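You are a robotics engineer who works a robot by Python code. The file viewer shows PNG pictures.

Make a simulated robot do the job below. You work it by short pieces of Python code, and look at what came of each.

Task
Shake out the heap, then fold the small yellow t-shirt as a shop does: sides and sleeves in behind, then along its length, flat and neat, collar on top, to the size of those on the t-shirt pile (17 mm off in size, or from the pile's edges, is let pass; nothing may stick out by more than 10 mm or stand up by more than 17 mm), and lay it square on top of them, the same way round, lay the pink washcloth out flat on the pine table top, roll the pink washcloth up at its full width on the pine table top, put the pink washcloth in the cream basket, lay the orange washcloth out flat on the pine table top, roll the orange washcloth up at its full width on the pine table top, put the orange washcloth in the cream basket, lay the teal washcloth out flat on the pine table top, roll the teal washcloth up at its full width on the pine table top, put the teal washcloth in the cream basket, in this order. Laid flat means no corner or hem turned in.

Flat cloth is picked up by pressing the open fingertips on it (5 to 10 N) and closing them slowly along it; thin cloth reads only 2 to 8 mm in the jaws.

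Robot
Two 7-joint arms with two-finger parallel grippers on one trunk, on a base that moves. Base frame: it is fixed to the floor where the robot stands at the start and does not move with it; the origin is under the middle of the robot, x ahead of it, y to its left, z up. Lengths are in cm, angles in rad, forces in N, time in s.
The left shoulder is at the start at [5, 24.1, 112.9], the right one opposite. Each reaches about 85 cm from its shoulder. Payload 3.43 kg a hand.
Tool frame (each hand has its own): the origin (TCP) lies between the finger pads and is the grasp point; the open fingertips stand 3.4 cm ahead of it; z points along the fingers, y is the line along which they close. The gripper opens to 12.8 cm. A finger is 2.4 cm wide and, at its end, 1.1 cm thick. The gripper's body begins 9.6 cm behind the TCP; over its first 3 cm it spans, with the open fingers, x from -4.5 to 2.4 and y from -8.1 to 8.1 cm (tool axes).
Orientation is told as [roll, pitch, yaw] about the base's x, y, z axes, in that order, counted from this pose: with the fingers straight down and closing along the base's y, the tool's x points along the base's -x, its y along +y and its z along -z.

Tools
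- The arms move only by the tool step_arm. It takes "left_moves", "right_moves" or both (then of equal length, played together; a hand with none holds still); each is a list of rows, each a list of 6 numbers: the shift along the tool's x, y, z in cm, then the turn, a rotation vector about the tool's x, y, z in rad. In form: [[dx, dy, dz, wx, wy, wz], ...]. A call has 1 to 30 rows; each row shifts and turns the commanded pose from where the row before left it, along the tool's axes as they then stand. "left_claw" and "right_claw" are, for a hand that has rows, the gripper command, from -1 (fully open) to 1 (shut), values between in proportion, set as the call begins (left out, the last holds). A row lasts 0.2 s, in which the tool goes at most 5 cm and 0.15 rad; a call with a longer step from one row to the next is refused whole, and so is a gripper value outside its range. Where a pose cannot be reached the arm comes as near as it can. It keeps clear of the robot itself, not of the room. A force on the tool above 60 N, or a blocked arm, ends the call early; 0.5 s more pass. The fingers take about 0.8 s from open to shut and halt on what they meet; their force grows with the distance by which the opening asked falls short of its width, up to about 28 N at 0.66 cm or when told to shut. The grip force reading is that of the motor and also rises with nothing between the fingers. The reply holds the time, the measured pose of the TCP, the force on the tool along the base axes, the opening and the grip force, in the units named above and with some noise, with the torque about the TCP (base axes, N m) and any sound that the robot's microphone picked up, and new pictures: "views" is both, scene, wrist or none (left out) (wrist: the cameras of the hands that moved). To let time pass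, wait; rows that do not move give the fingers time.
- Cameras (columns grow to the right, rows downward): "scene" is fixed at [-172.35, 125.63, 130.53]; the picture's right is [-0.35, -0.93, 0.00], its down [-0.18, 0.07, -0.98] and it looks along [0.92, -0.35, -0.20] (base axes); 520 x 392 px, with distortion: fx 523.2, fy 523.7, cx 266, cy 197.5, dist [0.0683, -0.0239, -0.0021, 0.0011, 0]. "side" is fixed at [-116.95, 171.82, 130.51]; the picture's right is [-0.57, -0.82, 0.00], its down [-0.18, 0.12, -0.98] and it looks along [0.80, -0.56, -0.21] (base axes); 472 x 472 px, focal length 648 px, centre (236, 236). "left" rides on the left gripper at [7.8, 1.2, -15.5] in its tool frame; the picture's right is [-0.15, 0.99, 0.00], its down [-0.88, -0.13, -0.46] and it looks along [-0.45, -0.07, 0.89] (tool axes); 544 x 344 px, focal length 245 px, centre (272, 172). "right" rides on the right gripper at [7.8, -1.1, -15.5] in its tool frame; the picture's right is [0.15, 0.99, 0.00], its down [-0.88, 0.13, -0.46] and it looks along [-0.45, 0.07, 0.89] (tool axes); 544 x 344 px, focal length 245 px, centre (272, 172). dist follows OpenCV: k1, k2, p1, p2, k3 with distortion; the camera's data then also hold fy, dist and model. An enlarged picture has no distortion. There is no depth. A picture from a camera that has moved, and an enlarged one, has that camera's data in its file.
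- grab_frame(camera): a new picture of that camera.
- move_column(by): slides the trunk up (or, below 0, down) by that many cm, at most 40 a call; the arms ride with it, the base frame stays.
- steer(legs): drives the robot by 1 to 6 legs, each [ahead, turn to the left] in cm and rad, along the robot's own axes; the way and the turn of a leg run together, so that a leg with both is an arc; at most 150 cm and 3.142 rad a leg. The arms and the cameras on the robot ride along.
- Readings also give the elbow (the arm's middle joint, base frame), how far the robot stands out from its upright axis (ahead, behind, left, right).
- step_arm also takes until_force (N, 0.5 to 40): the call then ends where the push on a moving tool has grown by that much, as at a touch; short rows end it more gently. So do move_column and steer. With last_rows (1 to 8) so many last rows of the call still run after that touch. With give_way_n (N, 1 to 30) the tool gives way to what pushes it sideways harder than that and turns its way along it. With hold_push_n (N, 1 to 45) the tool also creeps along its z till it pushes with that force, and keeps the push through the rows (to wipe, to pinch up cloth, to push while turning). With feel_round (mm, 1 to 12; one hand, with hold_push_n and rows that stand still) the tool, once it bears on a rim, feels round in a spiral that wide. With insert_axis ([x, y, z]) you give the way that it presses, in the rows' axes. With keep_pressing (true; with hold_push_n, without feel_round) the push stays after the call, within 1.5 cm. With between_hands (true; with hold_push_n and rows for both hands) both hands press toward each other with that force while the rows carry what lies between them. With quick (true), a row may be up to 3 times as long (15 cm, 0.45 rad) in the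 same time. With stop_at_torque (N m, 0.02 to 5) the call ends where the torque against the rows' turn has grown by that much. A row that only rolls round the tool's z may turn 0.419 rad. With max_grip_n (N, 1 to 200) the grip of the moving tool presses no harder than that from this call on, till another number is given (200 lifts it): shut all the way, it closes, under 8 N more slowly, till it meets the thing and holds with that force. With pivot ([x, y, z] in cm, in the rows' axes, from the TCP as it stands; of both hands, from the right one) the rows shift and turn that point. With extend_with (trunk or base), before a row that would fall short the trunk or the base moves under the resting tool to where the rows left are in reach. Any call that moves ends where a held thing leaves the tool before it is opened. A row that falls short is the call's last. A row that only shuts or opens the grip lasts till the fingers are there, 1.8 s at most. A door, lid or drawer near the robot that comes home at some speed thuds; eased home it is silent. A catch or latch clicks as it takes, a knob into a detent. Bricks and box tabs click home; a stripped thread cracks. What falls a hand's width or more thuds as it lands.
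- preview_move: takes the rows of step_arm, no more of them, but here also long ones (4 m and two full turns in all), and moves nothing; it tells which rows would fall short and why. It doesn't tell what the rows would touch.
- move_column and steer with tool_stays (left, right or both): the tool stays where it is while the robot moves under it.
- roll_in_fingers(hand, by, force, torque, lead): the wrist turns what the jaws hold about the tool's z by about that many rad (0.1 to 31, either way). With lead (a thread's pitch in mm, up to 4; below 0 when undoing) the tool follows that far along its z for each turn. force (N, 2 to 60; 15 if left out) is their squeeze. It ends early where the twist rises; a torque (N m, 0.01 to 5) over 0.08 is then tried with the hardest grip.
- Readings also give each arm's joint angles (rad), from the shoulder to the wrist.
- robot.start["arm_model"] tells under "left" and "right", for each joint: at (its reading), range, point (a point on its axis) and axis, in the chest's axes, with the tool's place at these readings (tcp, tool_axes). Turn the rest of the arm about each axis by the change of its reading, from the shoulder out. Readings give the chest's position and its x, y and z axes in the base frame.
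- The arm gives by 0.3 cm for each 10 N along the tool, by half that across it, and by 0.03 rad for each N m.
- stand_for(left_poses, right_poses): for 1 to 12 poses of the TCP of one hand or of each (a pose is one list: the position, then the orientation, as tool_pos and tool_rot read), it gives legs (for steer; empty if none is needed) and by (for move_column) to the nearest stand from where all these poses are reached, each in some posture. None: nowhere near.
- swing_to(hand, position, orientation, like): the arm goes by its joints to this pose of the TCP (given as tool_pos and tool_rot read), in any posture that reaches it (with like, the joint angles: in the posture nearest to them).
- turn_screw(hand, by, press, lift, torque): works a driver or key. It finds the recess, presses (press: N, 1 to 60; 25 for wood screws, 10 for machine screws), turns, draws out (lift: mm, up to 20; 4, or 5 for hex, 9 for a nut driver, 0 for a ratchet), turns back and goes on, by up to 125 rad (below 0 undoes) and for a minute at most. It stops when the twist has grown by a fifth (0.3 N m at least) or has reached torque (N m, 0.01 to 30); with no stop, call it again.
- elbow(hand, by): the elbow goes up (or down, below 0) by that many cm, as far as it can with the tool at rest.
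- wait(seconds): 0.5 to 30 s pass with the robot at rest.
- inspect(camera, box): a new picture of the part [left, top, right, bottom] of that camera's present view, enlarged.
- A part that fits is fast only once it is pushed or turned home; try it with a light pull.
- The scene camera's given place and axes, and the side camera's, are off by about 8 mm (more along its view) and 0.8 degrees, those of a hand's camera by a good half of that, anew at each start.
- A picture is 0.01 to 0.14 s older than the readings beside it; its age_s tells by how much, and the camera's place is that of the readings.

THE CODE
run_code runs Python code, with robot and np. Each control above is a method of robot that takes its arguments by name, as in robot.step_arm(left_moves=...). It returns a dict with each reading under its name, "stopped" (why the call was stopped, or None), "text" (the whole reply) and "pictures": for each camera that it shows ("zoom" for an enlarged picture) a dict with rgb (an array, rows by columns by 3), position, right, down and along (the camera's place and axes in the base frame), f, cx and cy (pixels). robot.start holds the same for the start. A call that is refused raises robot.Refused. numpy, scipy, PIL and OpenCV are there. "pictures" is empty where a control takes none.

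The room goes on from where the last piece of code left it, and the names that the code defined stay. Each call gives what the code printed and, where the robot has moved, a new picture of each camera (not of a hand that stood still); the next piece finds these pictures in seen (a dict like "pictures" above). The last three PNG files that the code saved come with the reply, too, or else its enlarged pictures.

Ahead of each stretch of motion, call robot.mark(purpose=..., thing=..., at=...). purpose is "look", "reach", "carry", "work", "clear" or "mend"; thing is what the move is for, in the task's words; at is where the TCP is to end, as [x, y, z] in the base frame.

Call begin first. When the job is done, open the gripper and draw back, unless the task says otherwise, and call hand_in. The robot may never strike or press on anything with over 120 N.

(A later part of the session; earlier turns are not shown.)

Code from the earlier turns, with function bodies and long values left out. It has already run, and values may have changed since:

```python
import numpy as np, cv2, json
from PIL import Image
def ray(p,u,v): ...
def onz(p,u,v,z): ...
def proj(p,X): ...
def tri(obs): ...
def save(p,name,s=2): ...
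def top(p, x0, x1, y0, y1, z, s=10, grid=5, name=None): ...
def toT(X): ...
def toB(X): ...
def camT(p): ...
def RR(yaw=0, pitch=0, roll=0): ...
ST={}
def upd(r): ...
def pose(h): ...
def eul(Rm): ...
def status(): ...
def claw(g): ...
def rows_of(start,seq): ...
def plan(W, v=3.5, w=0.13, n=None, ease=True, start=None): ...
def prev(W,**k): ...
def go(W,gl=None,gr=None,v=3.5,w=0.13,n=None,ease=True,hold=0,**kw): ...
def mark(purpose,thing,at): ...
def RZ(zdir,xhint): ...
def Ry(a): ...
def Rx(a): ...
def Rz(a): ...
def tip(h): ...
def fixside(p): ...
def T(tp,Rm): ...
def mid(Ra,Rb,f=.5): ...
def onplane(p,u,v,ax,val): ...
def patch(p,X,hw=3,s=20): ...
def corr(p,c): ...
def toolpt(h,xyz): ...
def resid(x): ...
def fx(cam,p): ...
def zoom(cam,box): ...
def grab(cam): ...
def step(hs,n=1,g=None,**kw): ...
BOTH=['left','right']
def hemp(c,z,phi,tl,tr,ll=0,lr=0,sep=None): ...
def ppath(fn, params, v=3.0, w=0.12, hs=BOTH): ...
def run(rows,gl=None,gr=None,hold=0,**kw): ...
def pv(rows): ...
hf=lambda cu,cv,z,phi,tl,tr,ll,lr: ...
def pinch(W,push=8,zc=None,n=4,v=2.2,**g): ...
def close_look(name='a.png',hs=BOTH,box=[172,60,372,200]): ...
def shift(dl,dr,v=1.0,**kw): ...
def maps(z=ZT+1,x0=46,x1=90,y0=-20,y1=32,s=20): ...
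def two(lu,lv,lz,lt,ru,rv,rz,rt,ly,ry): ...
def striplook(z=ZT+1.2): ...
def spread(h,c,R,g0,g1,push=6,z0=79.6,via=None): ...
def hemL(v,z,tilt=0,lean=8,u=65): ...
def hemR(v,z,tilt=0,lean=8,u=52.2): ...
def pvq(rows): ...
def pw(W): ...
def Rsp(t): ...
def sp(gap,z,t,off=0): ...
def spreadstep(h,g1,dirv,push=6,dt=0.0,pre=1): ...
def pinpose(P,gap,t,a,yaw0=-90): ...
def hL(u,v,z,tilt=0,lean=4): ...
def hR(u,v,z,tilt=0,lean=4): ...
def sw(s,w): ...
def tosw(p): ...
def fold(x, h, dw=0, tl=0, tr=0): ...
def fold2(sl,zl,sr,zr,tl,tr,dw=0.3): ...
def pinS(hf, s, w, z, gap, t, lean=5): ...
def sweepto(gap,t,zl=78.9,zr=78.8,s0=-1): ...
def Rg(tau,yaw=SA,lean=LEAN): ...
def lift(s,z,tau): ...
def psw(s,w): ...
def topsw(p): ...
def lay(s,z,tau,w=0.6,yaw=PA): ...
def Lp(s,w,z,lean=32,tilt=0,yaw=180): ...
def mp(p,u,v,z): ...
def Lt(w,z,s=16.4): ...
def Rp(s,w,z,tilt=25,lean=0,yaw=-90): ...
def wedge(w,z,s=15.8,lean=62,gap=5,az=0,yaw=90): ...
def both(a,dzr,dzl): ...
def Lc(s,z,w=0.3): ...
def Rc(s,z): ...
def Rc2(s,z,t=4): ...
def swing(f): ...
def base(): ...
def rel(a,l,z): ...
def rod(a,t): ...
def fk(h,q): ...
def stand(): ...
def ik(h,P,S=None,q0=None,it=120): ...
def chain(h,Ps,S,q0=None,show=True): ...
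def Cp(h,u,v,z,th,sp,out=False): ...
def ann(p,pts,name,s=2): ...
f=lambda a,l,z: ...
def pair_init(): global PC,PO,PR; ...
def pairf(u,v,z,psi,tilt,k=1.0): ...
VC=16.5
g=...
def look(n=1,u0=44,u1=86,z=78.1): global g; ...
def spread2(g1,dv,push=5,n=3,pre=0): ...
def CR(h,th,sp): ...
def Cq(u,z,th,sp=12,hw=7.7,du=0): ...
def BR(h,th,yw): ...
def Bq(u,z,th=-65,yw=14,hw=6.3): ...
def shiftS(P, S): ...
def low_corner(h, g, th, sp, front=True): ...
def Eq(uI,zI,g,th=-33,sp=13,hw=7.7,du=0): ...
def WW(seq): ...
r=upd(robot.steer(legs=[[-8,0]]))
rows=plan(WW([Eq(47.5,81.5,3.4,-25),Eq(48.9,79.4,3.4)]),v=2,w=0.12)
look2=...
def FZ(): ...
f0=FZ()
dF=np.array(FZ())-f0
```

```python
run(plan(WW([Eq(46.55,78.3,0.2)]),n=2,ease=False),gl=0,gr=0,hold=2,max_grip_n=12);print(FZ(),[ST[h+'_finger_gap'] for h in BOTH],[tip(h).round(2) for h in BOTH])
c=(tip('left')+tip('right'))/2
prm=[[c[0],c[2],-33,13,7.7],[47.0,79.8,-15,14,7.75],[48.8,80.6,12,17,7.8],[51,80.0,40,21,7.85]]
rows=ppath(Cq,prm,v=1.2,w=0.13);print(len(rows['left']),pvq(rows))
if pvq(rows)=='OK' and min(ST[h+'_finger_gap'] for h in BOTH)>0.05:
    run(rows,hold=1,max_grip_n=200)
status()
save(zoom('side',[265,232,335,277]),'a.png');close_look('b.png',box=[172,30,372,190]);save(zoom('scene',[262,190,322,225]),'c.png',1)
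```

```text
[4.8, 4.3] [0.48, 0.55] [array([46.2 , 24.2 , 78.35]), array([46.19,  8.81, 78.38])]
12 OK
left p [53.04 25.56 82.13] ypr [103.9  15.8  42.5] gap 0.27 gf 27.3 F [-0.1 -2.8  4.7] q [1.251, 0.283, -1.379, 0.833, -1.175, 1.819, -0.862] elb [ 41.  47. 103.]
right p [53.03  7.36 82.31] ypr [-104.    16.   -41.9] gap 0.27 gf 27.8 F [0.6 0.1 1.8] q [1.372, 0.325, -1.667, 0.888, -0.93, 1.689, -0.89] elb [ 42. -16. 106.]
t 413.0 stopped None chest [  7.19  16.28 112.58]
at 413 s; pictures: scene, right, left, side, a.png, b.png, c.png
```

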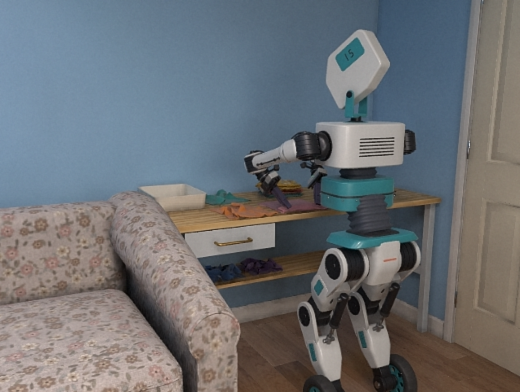

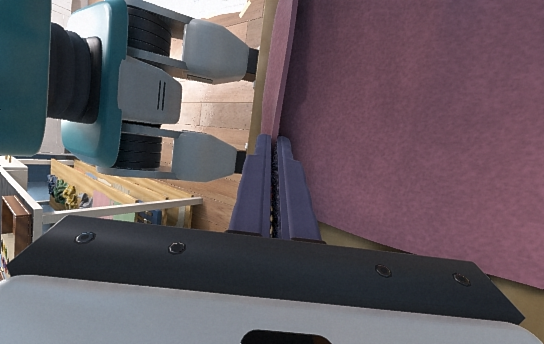

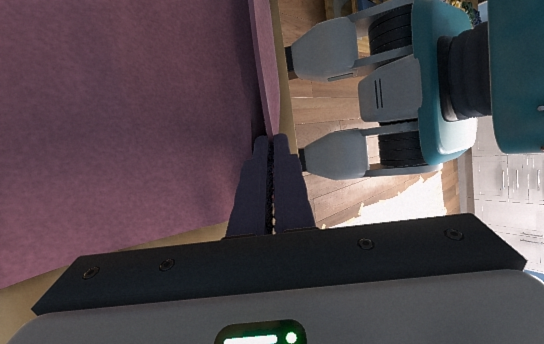

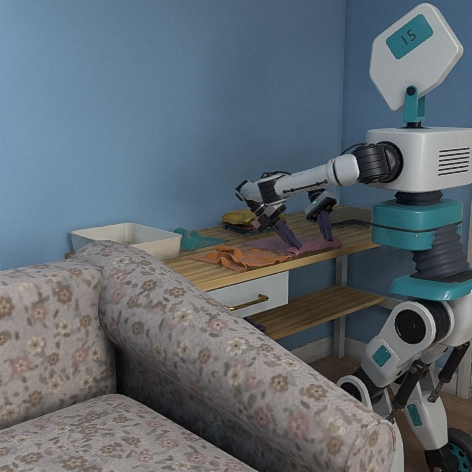

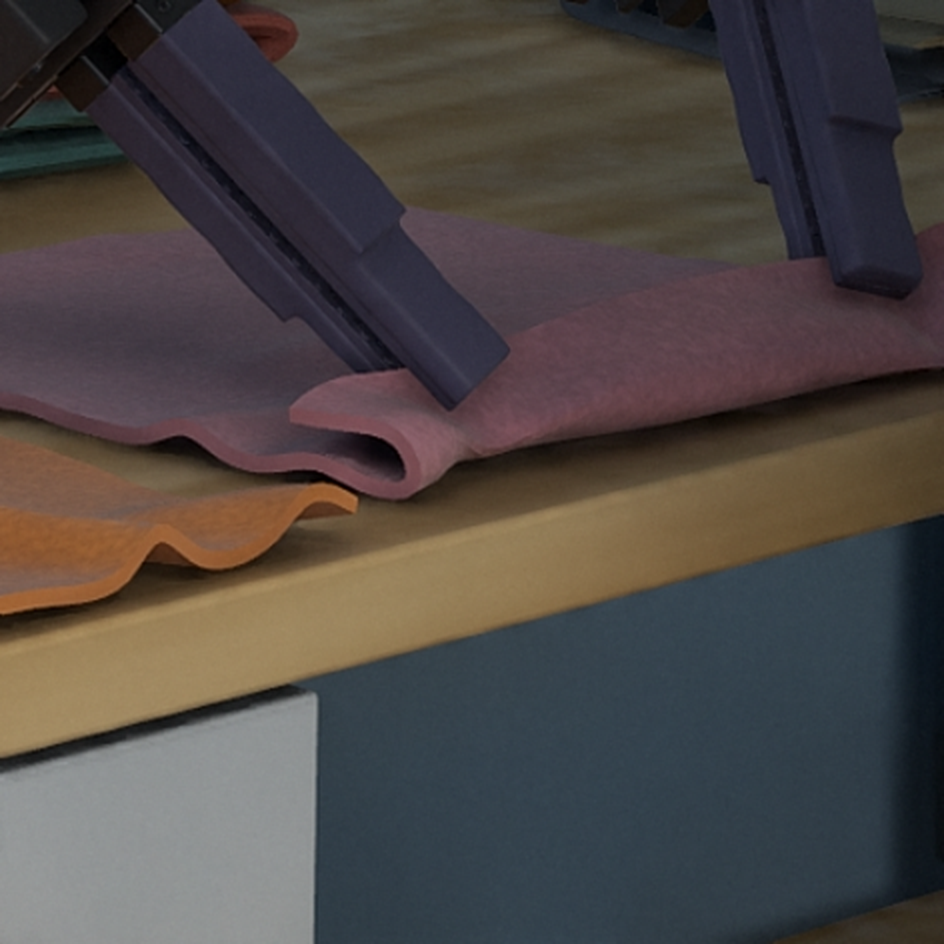

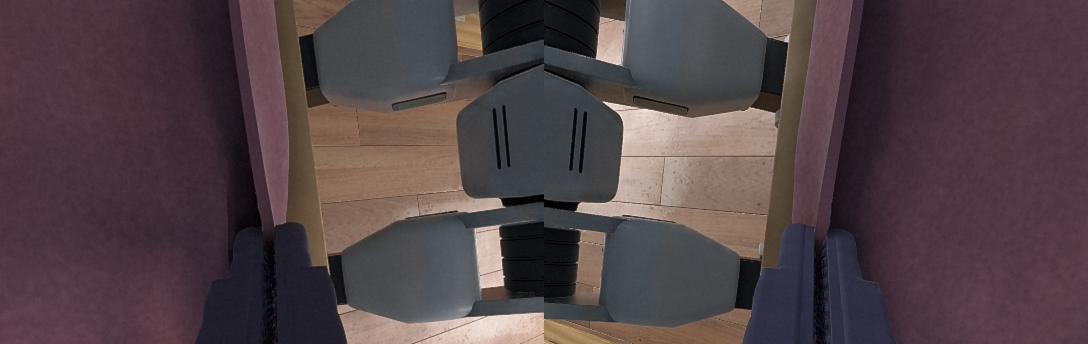

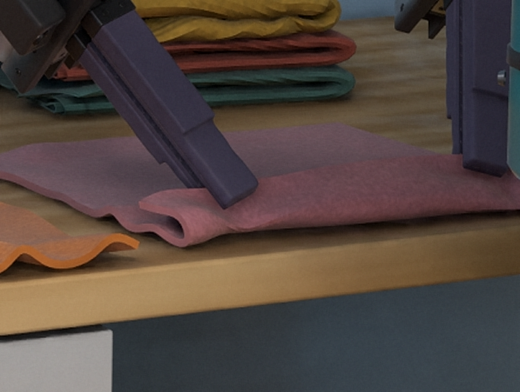

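```python
mark('work','pink washcloth',[54,16.5,83])
r=upd(robot.steer(legs=[[11,0]],tool_stays='both'));print(r['stopped'],np.round(stand(),1),[tip(h).round(2) for h in BOTH],FZ())
rows=plan(WW([Cq(52.7,80.1,46,22,7.85)]),v=0.8,w=0.08);print(pvq(rows));run(rows);print(FZ())
save(zoom('side',[255,228,335,277]),'a.png')
```

```text
None [ 18.3  16.3 112.6   0.2] [array([51.14, 24.31, 79.72]), array([51.1 ,  8.59, 79.8 ])] [2.3, 1.5]
OK
[2.2, 1.2]
at 417 s; pictures: scene, right, left, side, a.png
```

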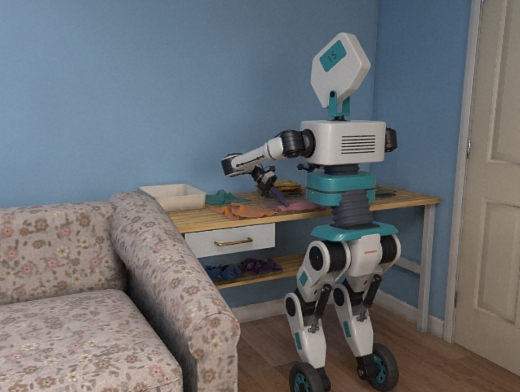

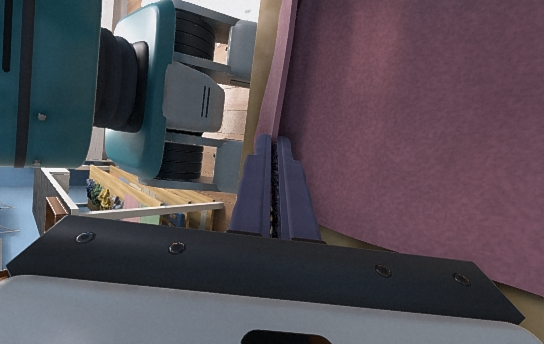

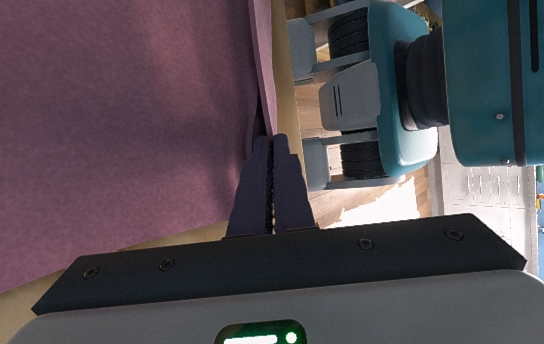

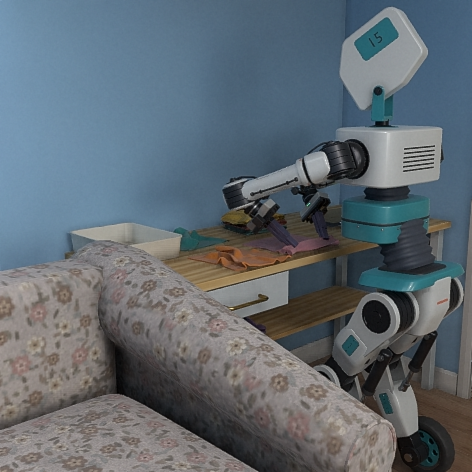

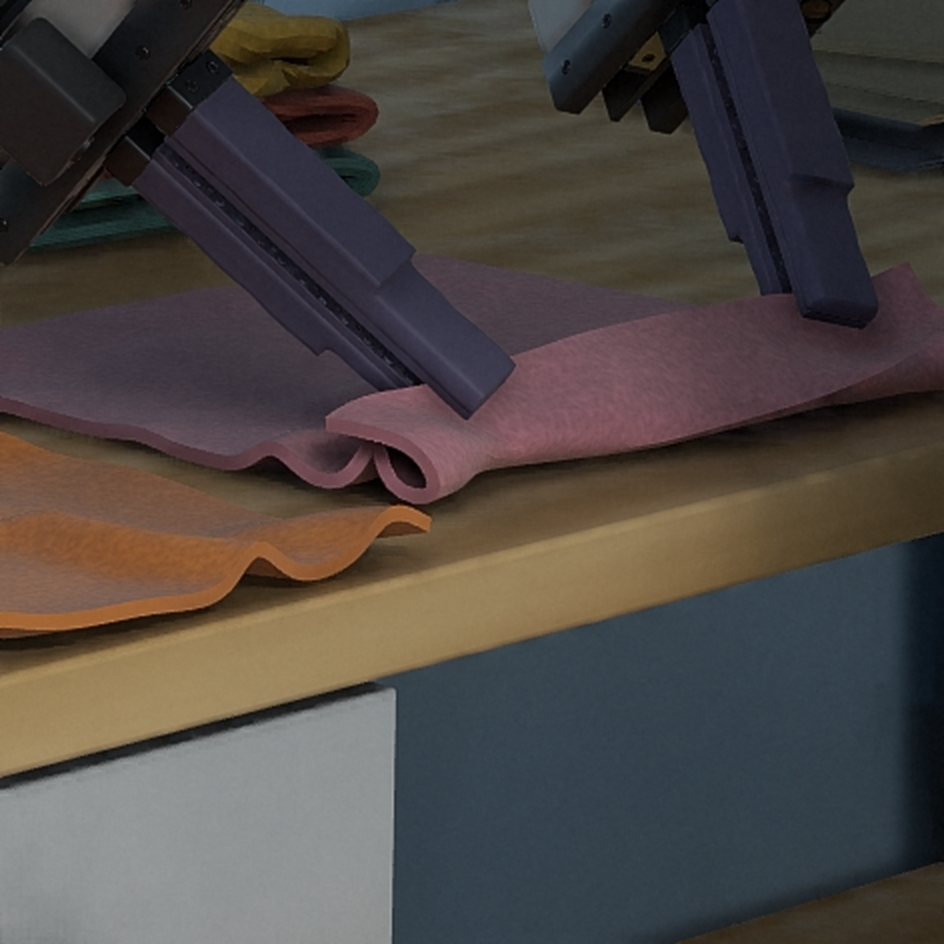

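```python
mark('mend','pink washcloth',[53,16.5,83.5])
rows=plan(WW([Cq(50.6,81.1,46,22,7.85)]),v=0.8,w=0.08);print(pvq(rows));run(rows);print(FZ())
save(zoom('side',[260,228,345,277]),'a.png');close_look('b.png',box=[122,0,422,190])
```

```text
OK
[3.2, 0.8]
at 418 s; pictures: scene, right, left, side, a.png, b.png
```

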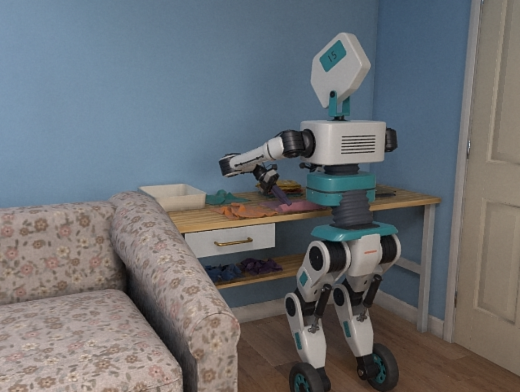

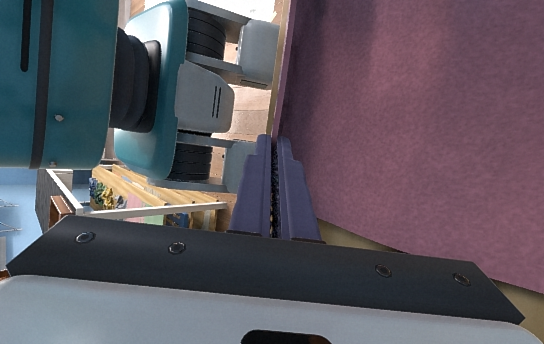

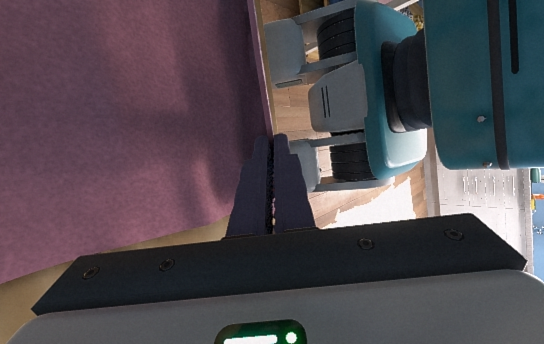

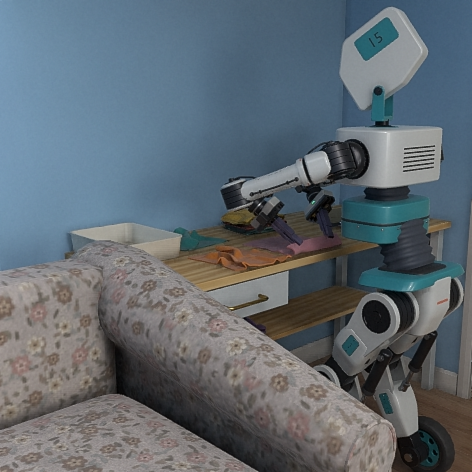

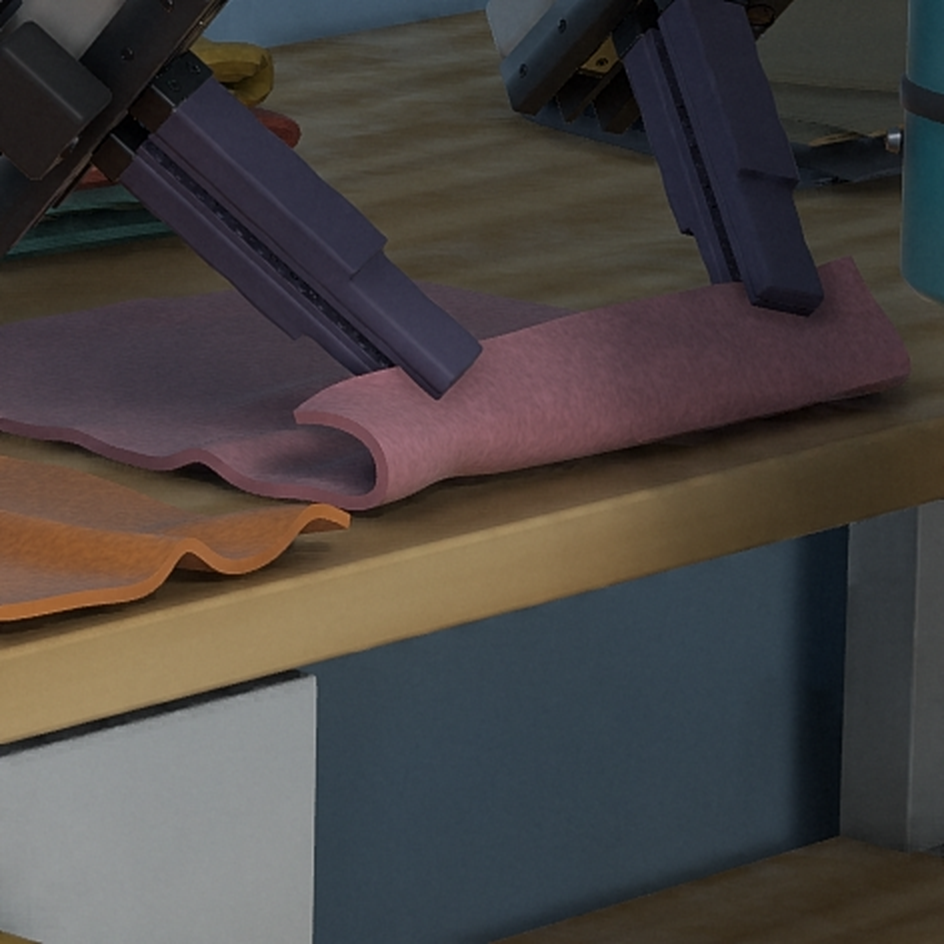

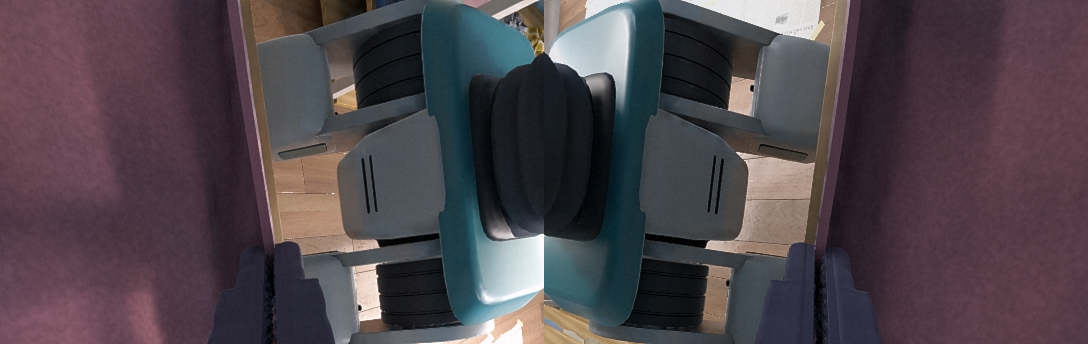

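```python
mark('work','pink washcloth',[52,16.5,86])
run(plan(WW([Cq(51.3,81.0,46,22,7.85)]),n=2,ease=False),gl=1.0,gr=1.0)
run(plan(WW([Cq(53.2,80.6,48,22,7.85),Cq(54.8,80.9,46,22,7.85)]),v=1.0,w=0.1))
rows=plan(WW([Cq(54.5,83.4,30,21,7.6),Cq(51.7,82.6,-8,17,7.2)]),v=2,w=0.14);print(pvq(rows));run(rows,gl=4.6,gr=4.6);print(FZ())
look2(44,60,z=78.8,box=[260,228,345,277])
```

```text
OK
[0.1, 0.7]
at 423 s; pictures: scene, right, left, side, a.png, b.png
```

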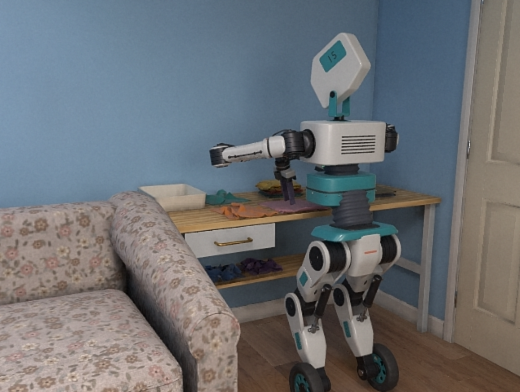

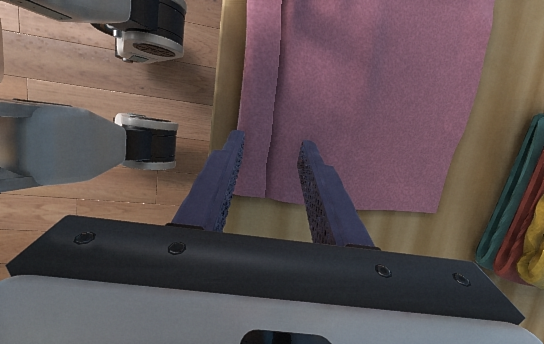

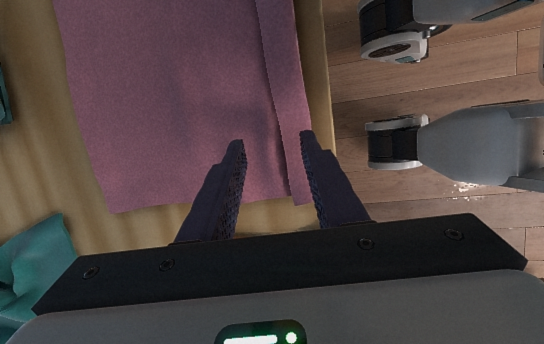

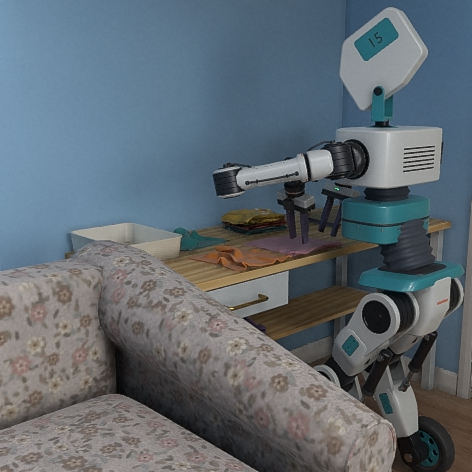

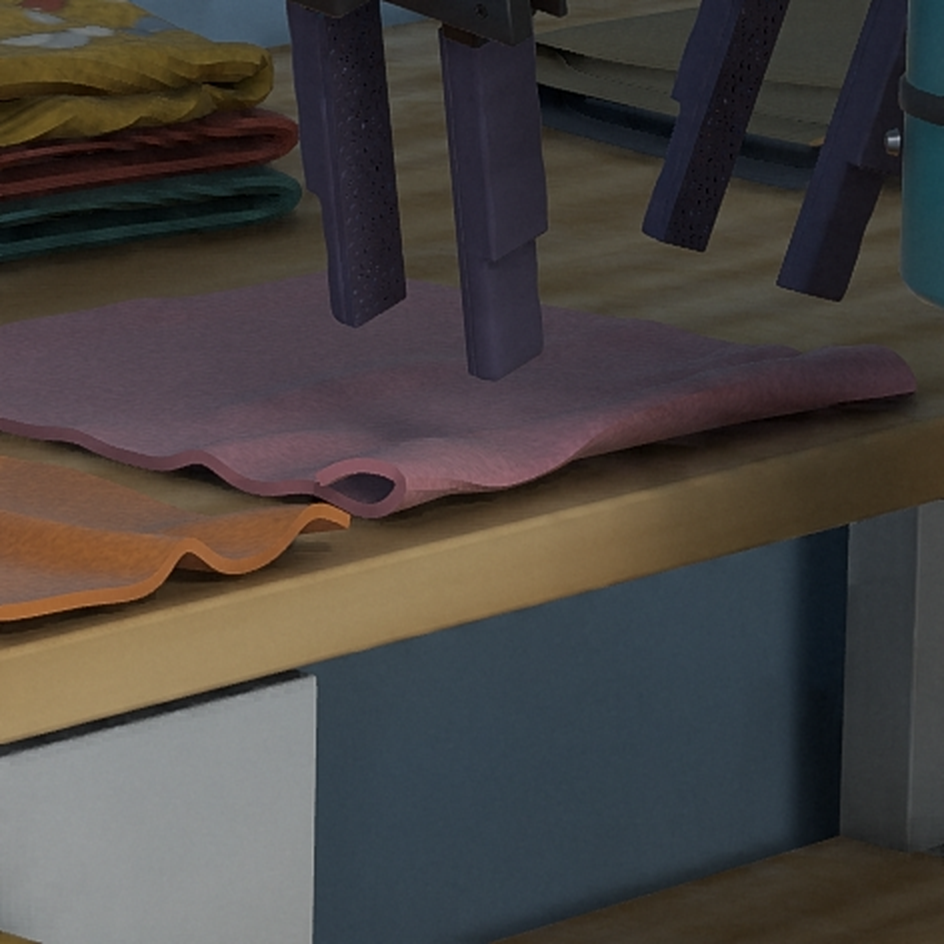

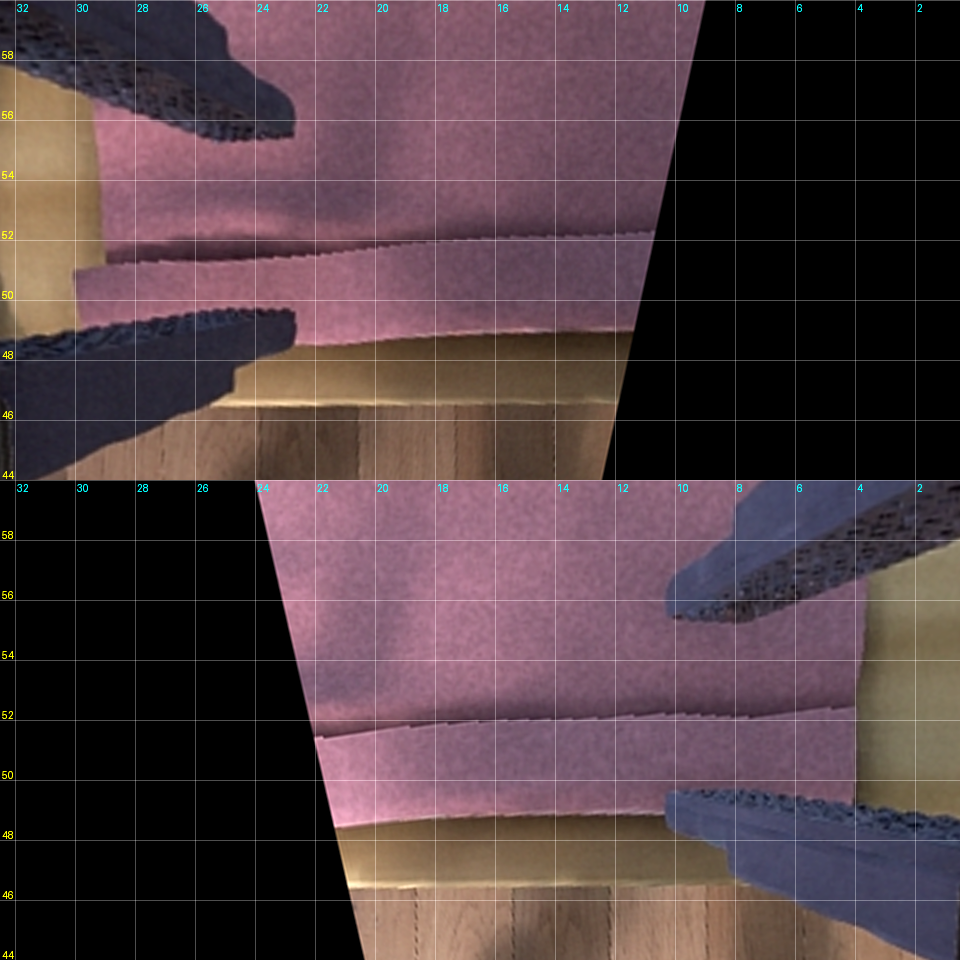

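```python
def Fq(uL,uR,zlow,g,th,sp=12,hw=7.6):
    # u: front pad's tip edge; zlow: lowest corner of the front finger
    o={}
    for h,sg,u in [('left',1,uL),('right',-1,uR)]:
        Rm=CR(h,th,sp);y=Rm[:,1]*np.sign(Rm[0,1]);c=low_corner(h,g,th,sp)
        o[h]=T([u-y[0]*g/2,VC+sg*hw,zlow-c[2]],Rm)
    return o
mark('work','pink washcloth',[50.2,16.5,82])
rows=plan(WW([Fq(52.3,53.0,80.5,4.6,-4),Fq(52.1,52.85,78.36,4.6,-2)]),v=1.2,w=0.1);print(pvq(rows));run(rows,hold=1);print(FZ())
run(plan(WW([Fq(51.2,51.95,78.36,3.0,-2)]),n=2,ease=False),gl=3.0,gr=3.0,hold=1);print(FZ())
run(plan(WW([Fq(50.6,51.3,78.36,2.0,6)]),n=2,ease=False),gl=2.0,gr=2.0,hold=1);print(FZ(),[ST[h+'_finger_gap'] for h in BOTH])
def look3(box=[270,235,340,277]):
    save(zoom('side',box),'a.png');close_look('b.png',box=[172,20,372,190])
look3()
```

```text
OK
[2.8, 1.5]
[2.5, 0.5]
[1.7, 1.9] [1.99, 1.99]
at 427 s; pictures: scene, right, left, side, a.png, b.png
```

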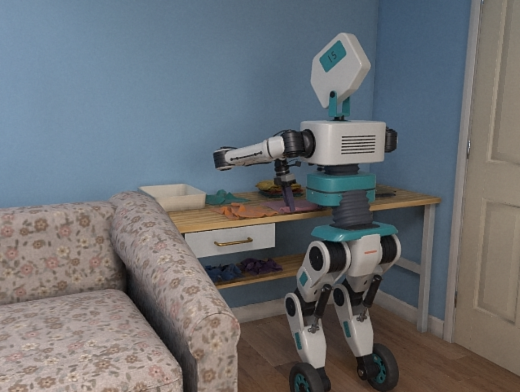

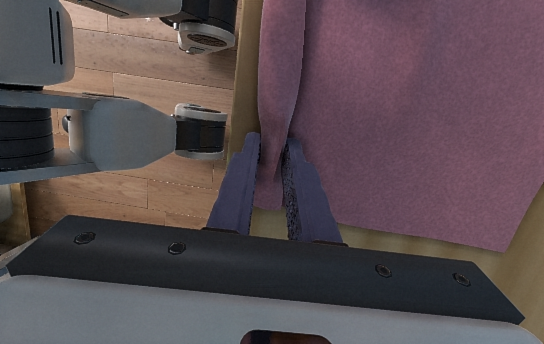

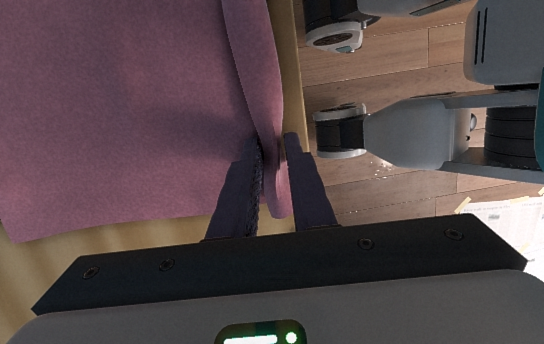

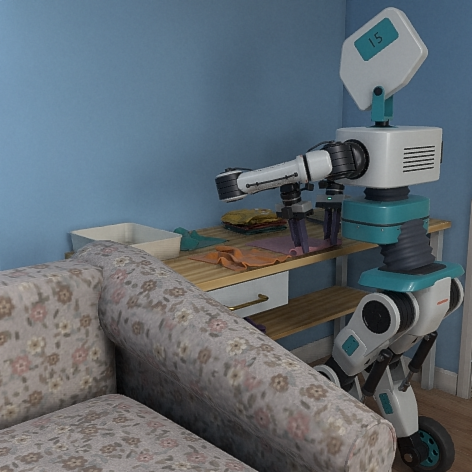

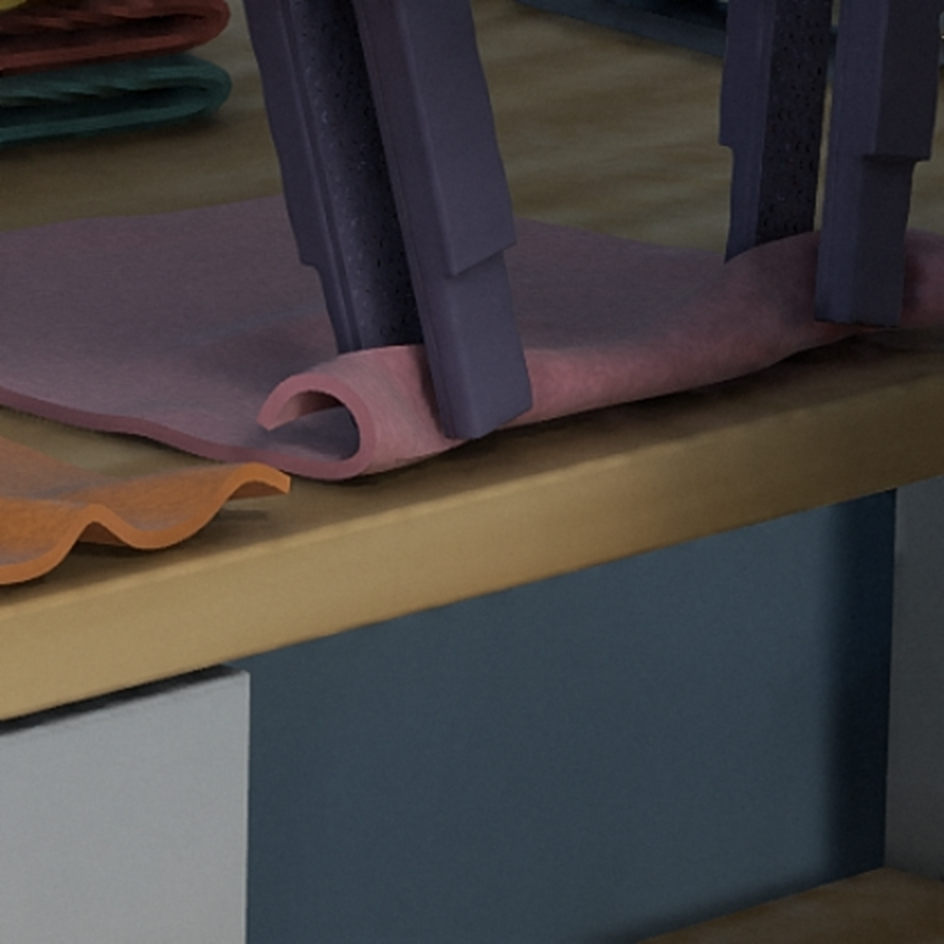

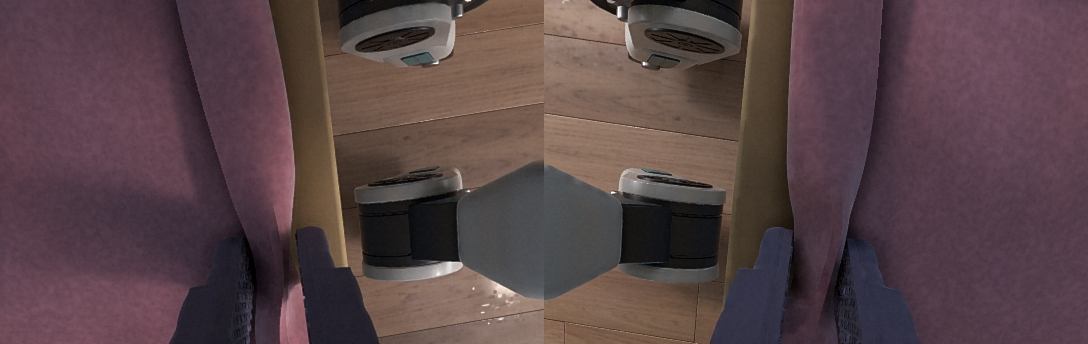

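```python
run(plan(WW([Fq(50.5,51.2,78.42,1.3,18,14)]),n=3,ease=False),gl=1.3,gr=1.3)
rows=ppath(Fq,[[50.5,51.2,78.42,1.3,18,14,7.6],[50.8,51.4,78.55,1.3,38,19,7.65],[51.4,51.9,78.6,1.3,54,23,7.7]],v=1,w=0.12);print(pvq(rows));run(rows,hold=1);print(FZ(),[ST[h+'_finger_gap'] for h in BOTH],[tip(h).round(2) for h in BOTH])
look3()
```

```text
OK
[2.9, 1.8] [1.18, 1.26] [array([51.02, 24.27, 80.27]), array([51.53,  8.82, 80.29])]
at 431 s; pictures: scene, right, left, side, a.png, b.png
```

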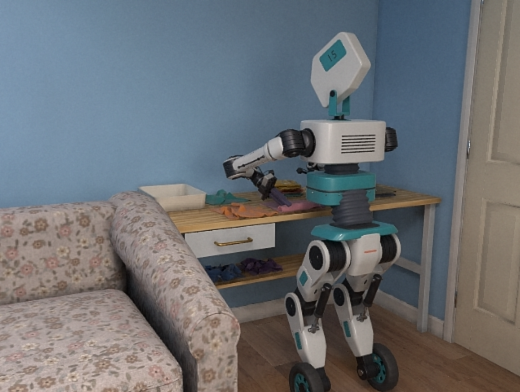

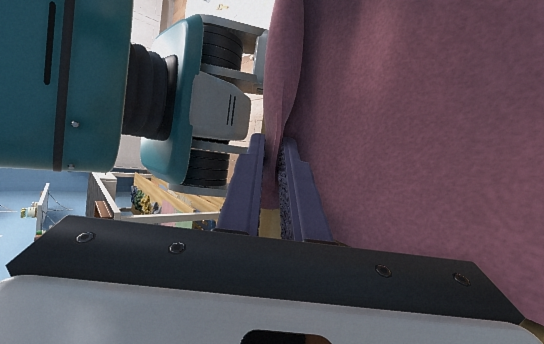

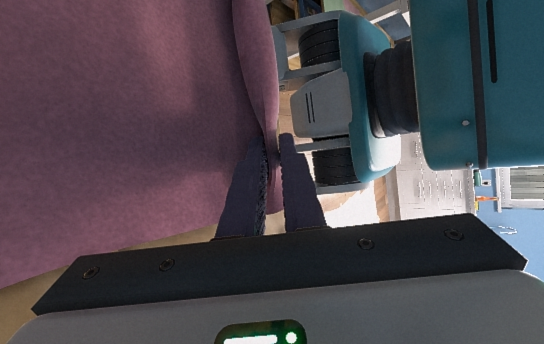

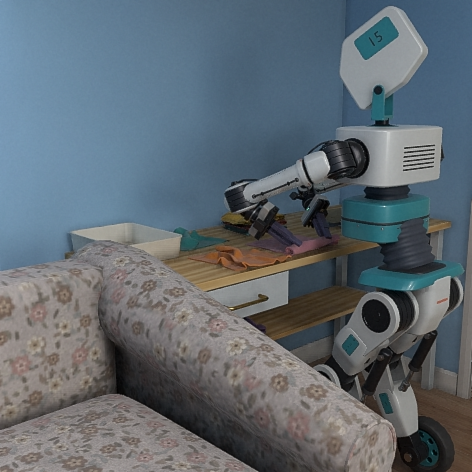

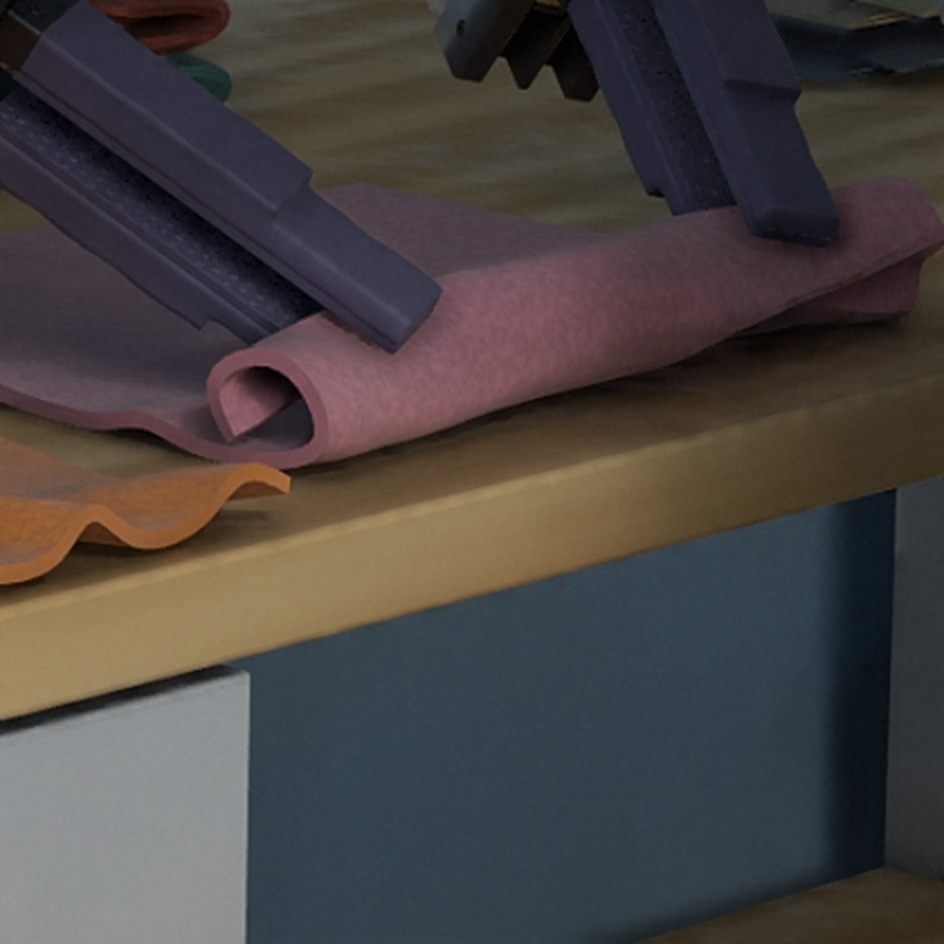

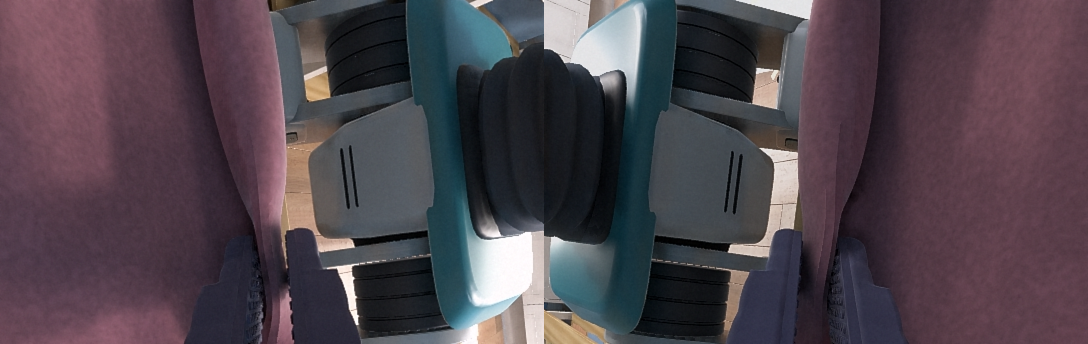

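```python
run(plan(WW([Fq(52.9,53.4,78.65,2.0,44,21,7.7)]),n=2,ease=False),gl=2.0,gr=2.0)
run(plan(WW([Fq(55.5,56.0,78.55,3.0,25,15,7.6)]),n=3,ease=False),gl=3.0,gr=3.0)
save(zoom('side',[262,235,332,277]),'c.png',1)
run(plan(WW([Fq(58.5,58.9,78.55,3.0,20,12,7.6)]),v=0.9));print(FZ())
look3([255,230,330,275])
```

```text
[1.0, 0.8]
at 434 s; pictures: scene, right, left, side, c.png, a.png, b.png
```

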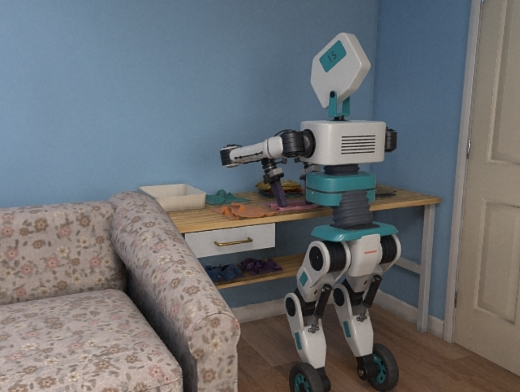

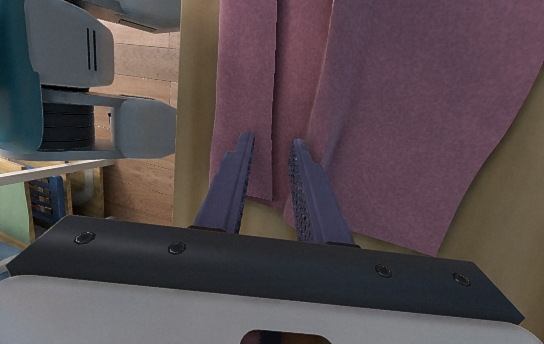

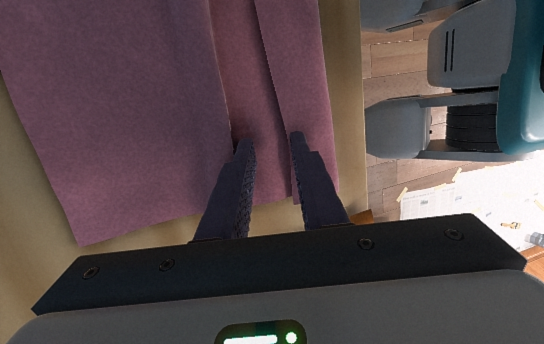

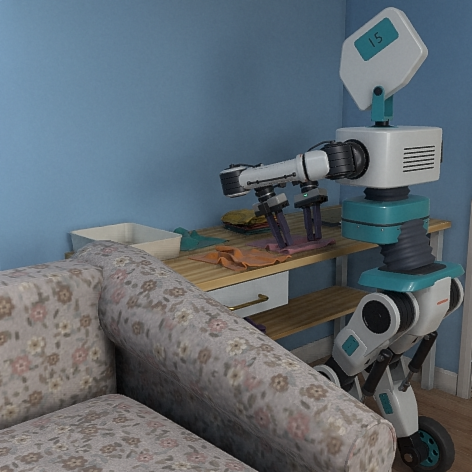

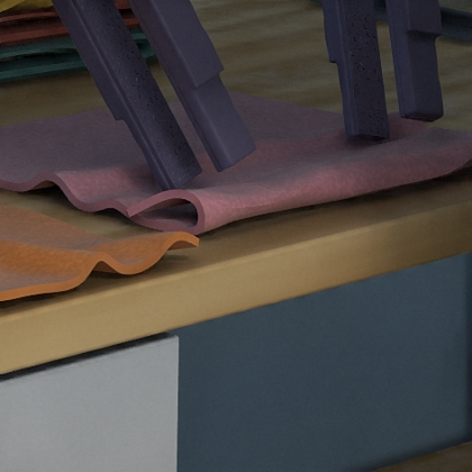

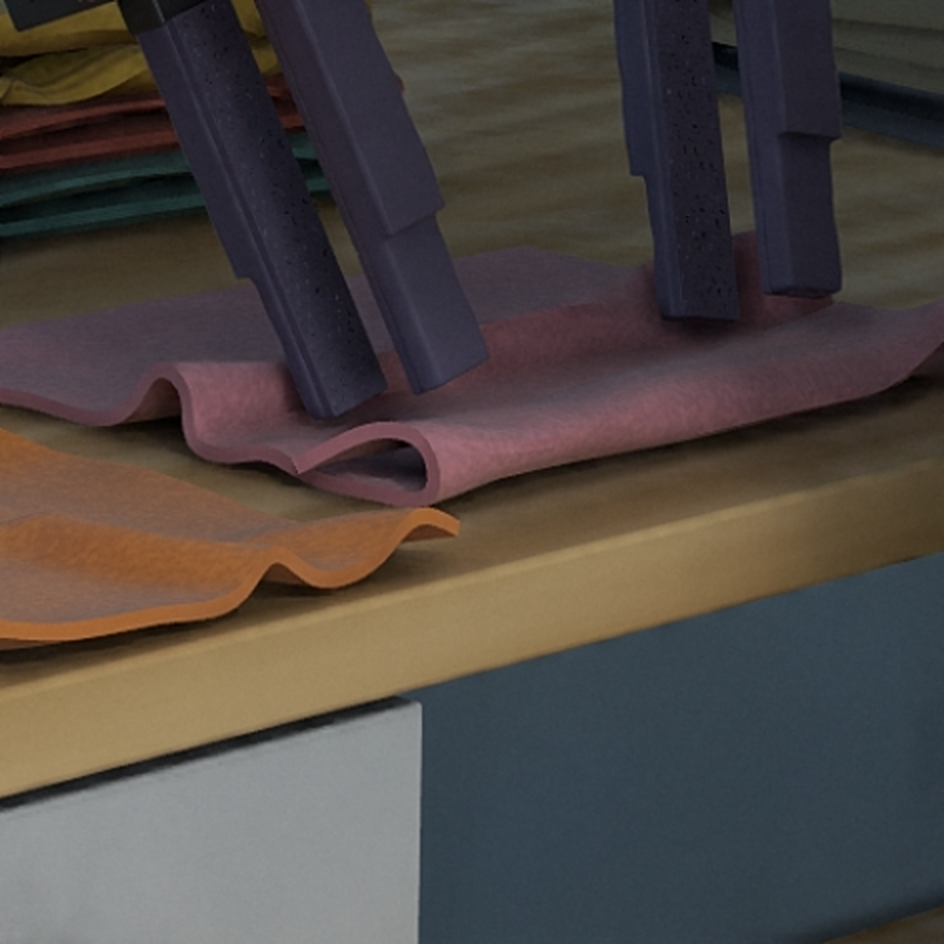

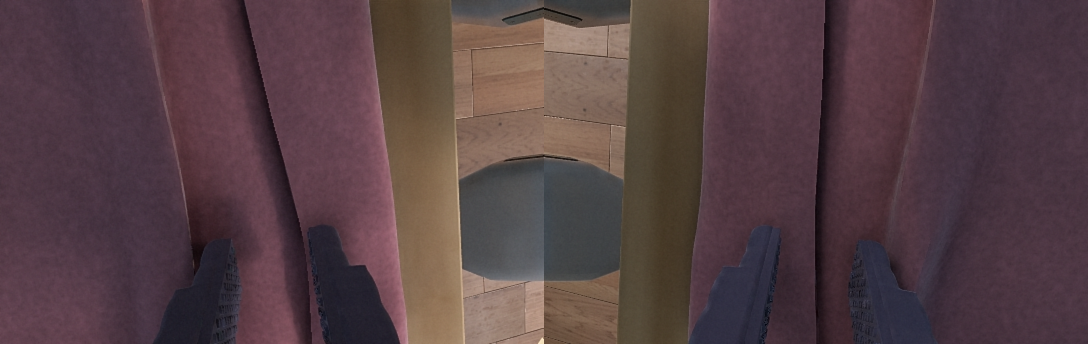

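```python
look2(46,64,z=78.8,box=[255,230,345,275]);status()
```

```text
left p [58.23 24.81 82.78] ypr [94.4 11.  20.7] gap 2.96 gf 0.0 F [-0.7 -2.6  1. ] q [1.302, 0.539, -1.459, 1.616, -1.396, 1.541, -0.478] elb [ 50.  55. 106.]
right p [58.6   8.21 82.8 ] ypr [-94.   11.2 -20.7] gap 2.96 gf 0.1 F [-0.4  0.2  0.8] q [1.515, 0.534, -1.751, 1.604, -1.208, 1.36, -0.539] elb [ 51. -22. 111.]
t 434.2 stopped None chest [ 18.38  16.32 112.58]
at 434 s; pictures: a.png, b.png
```

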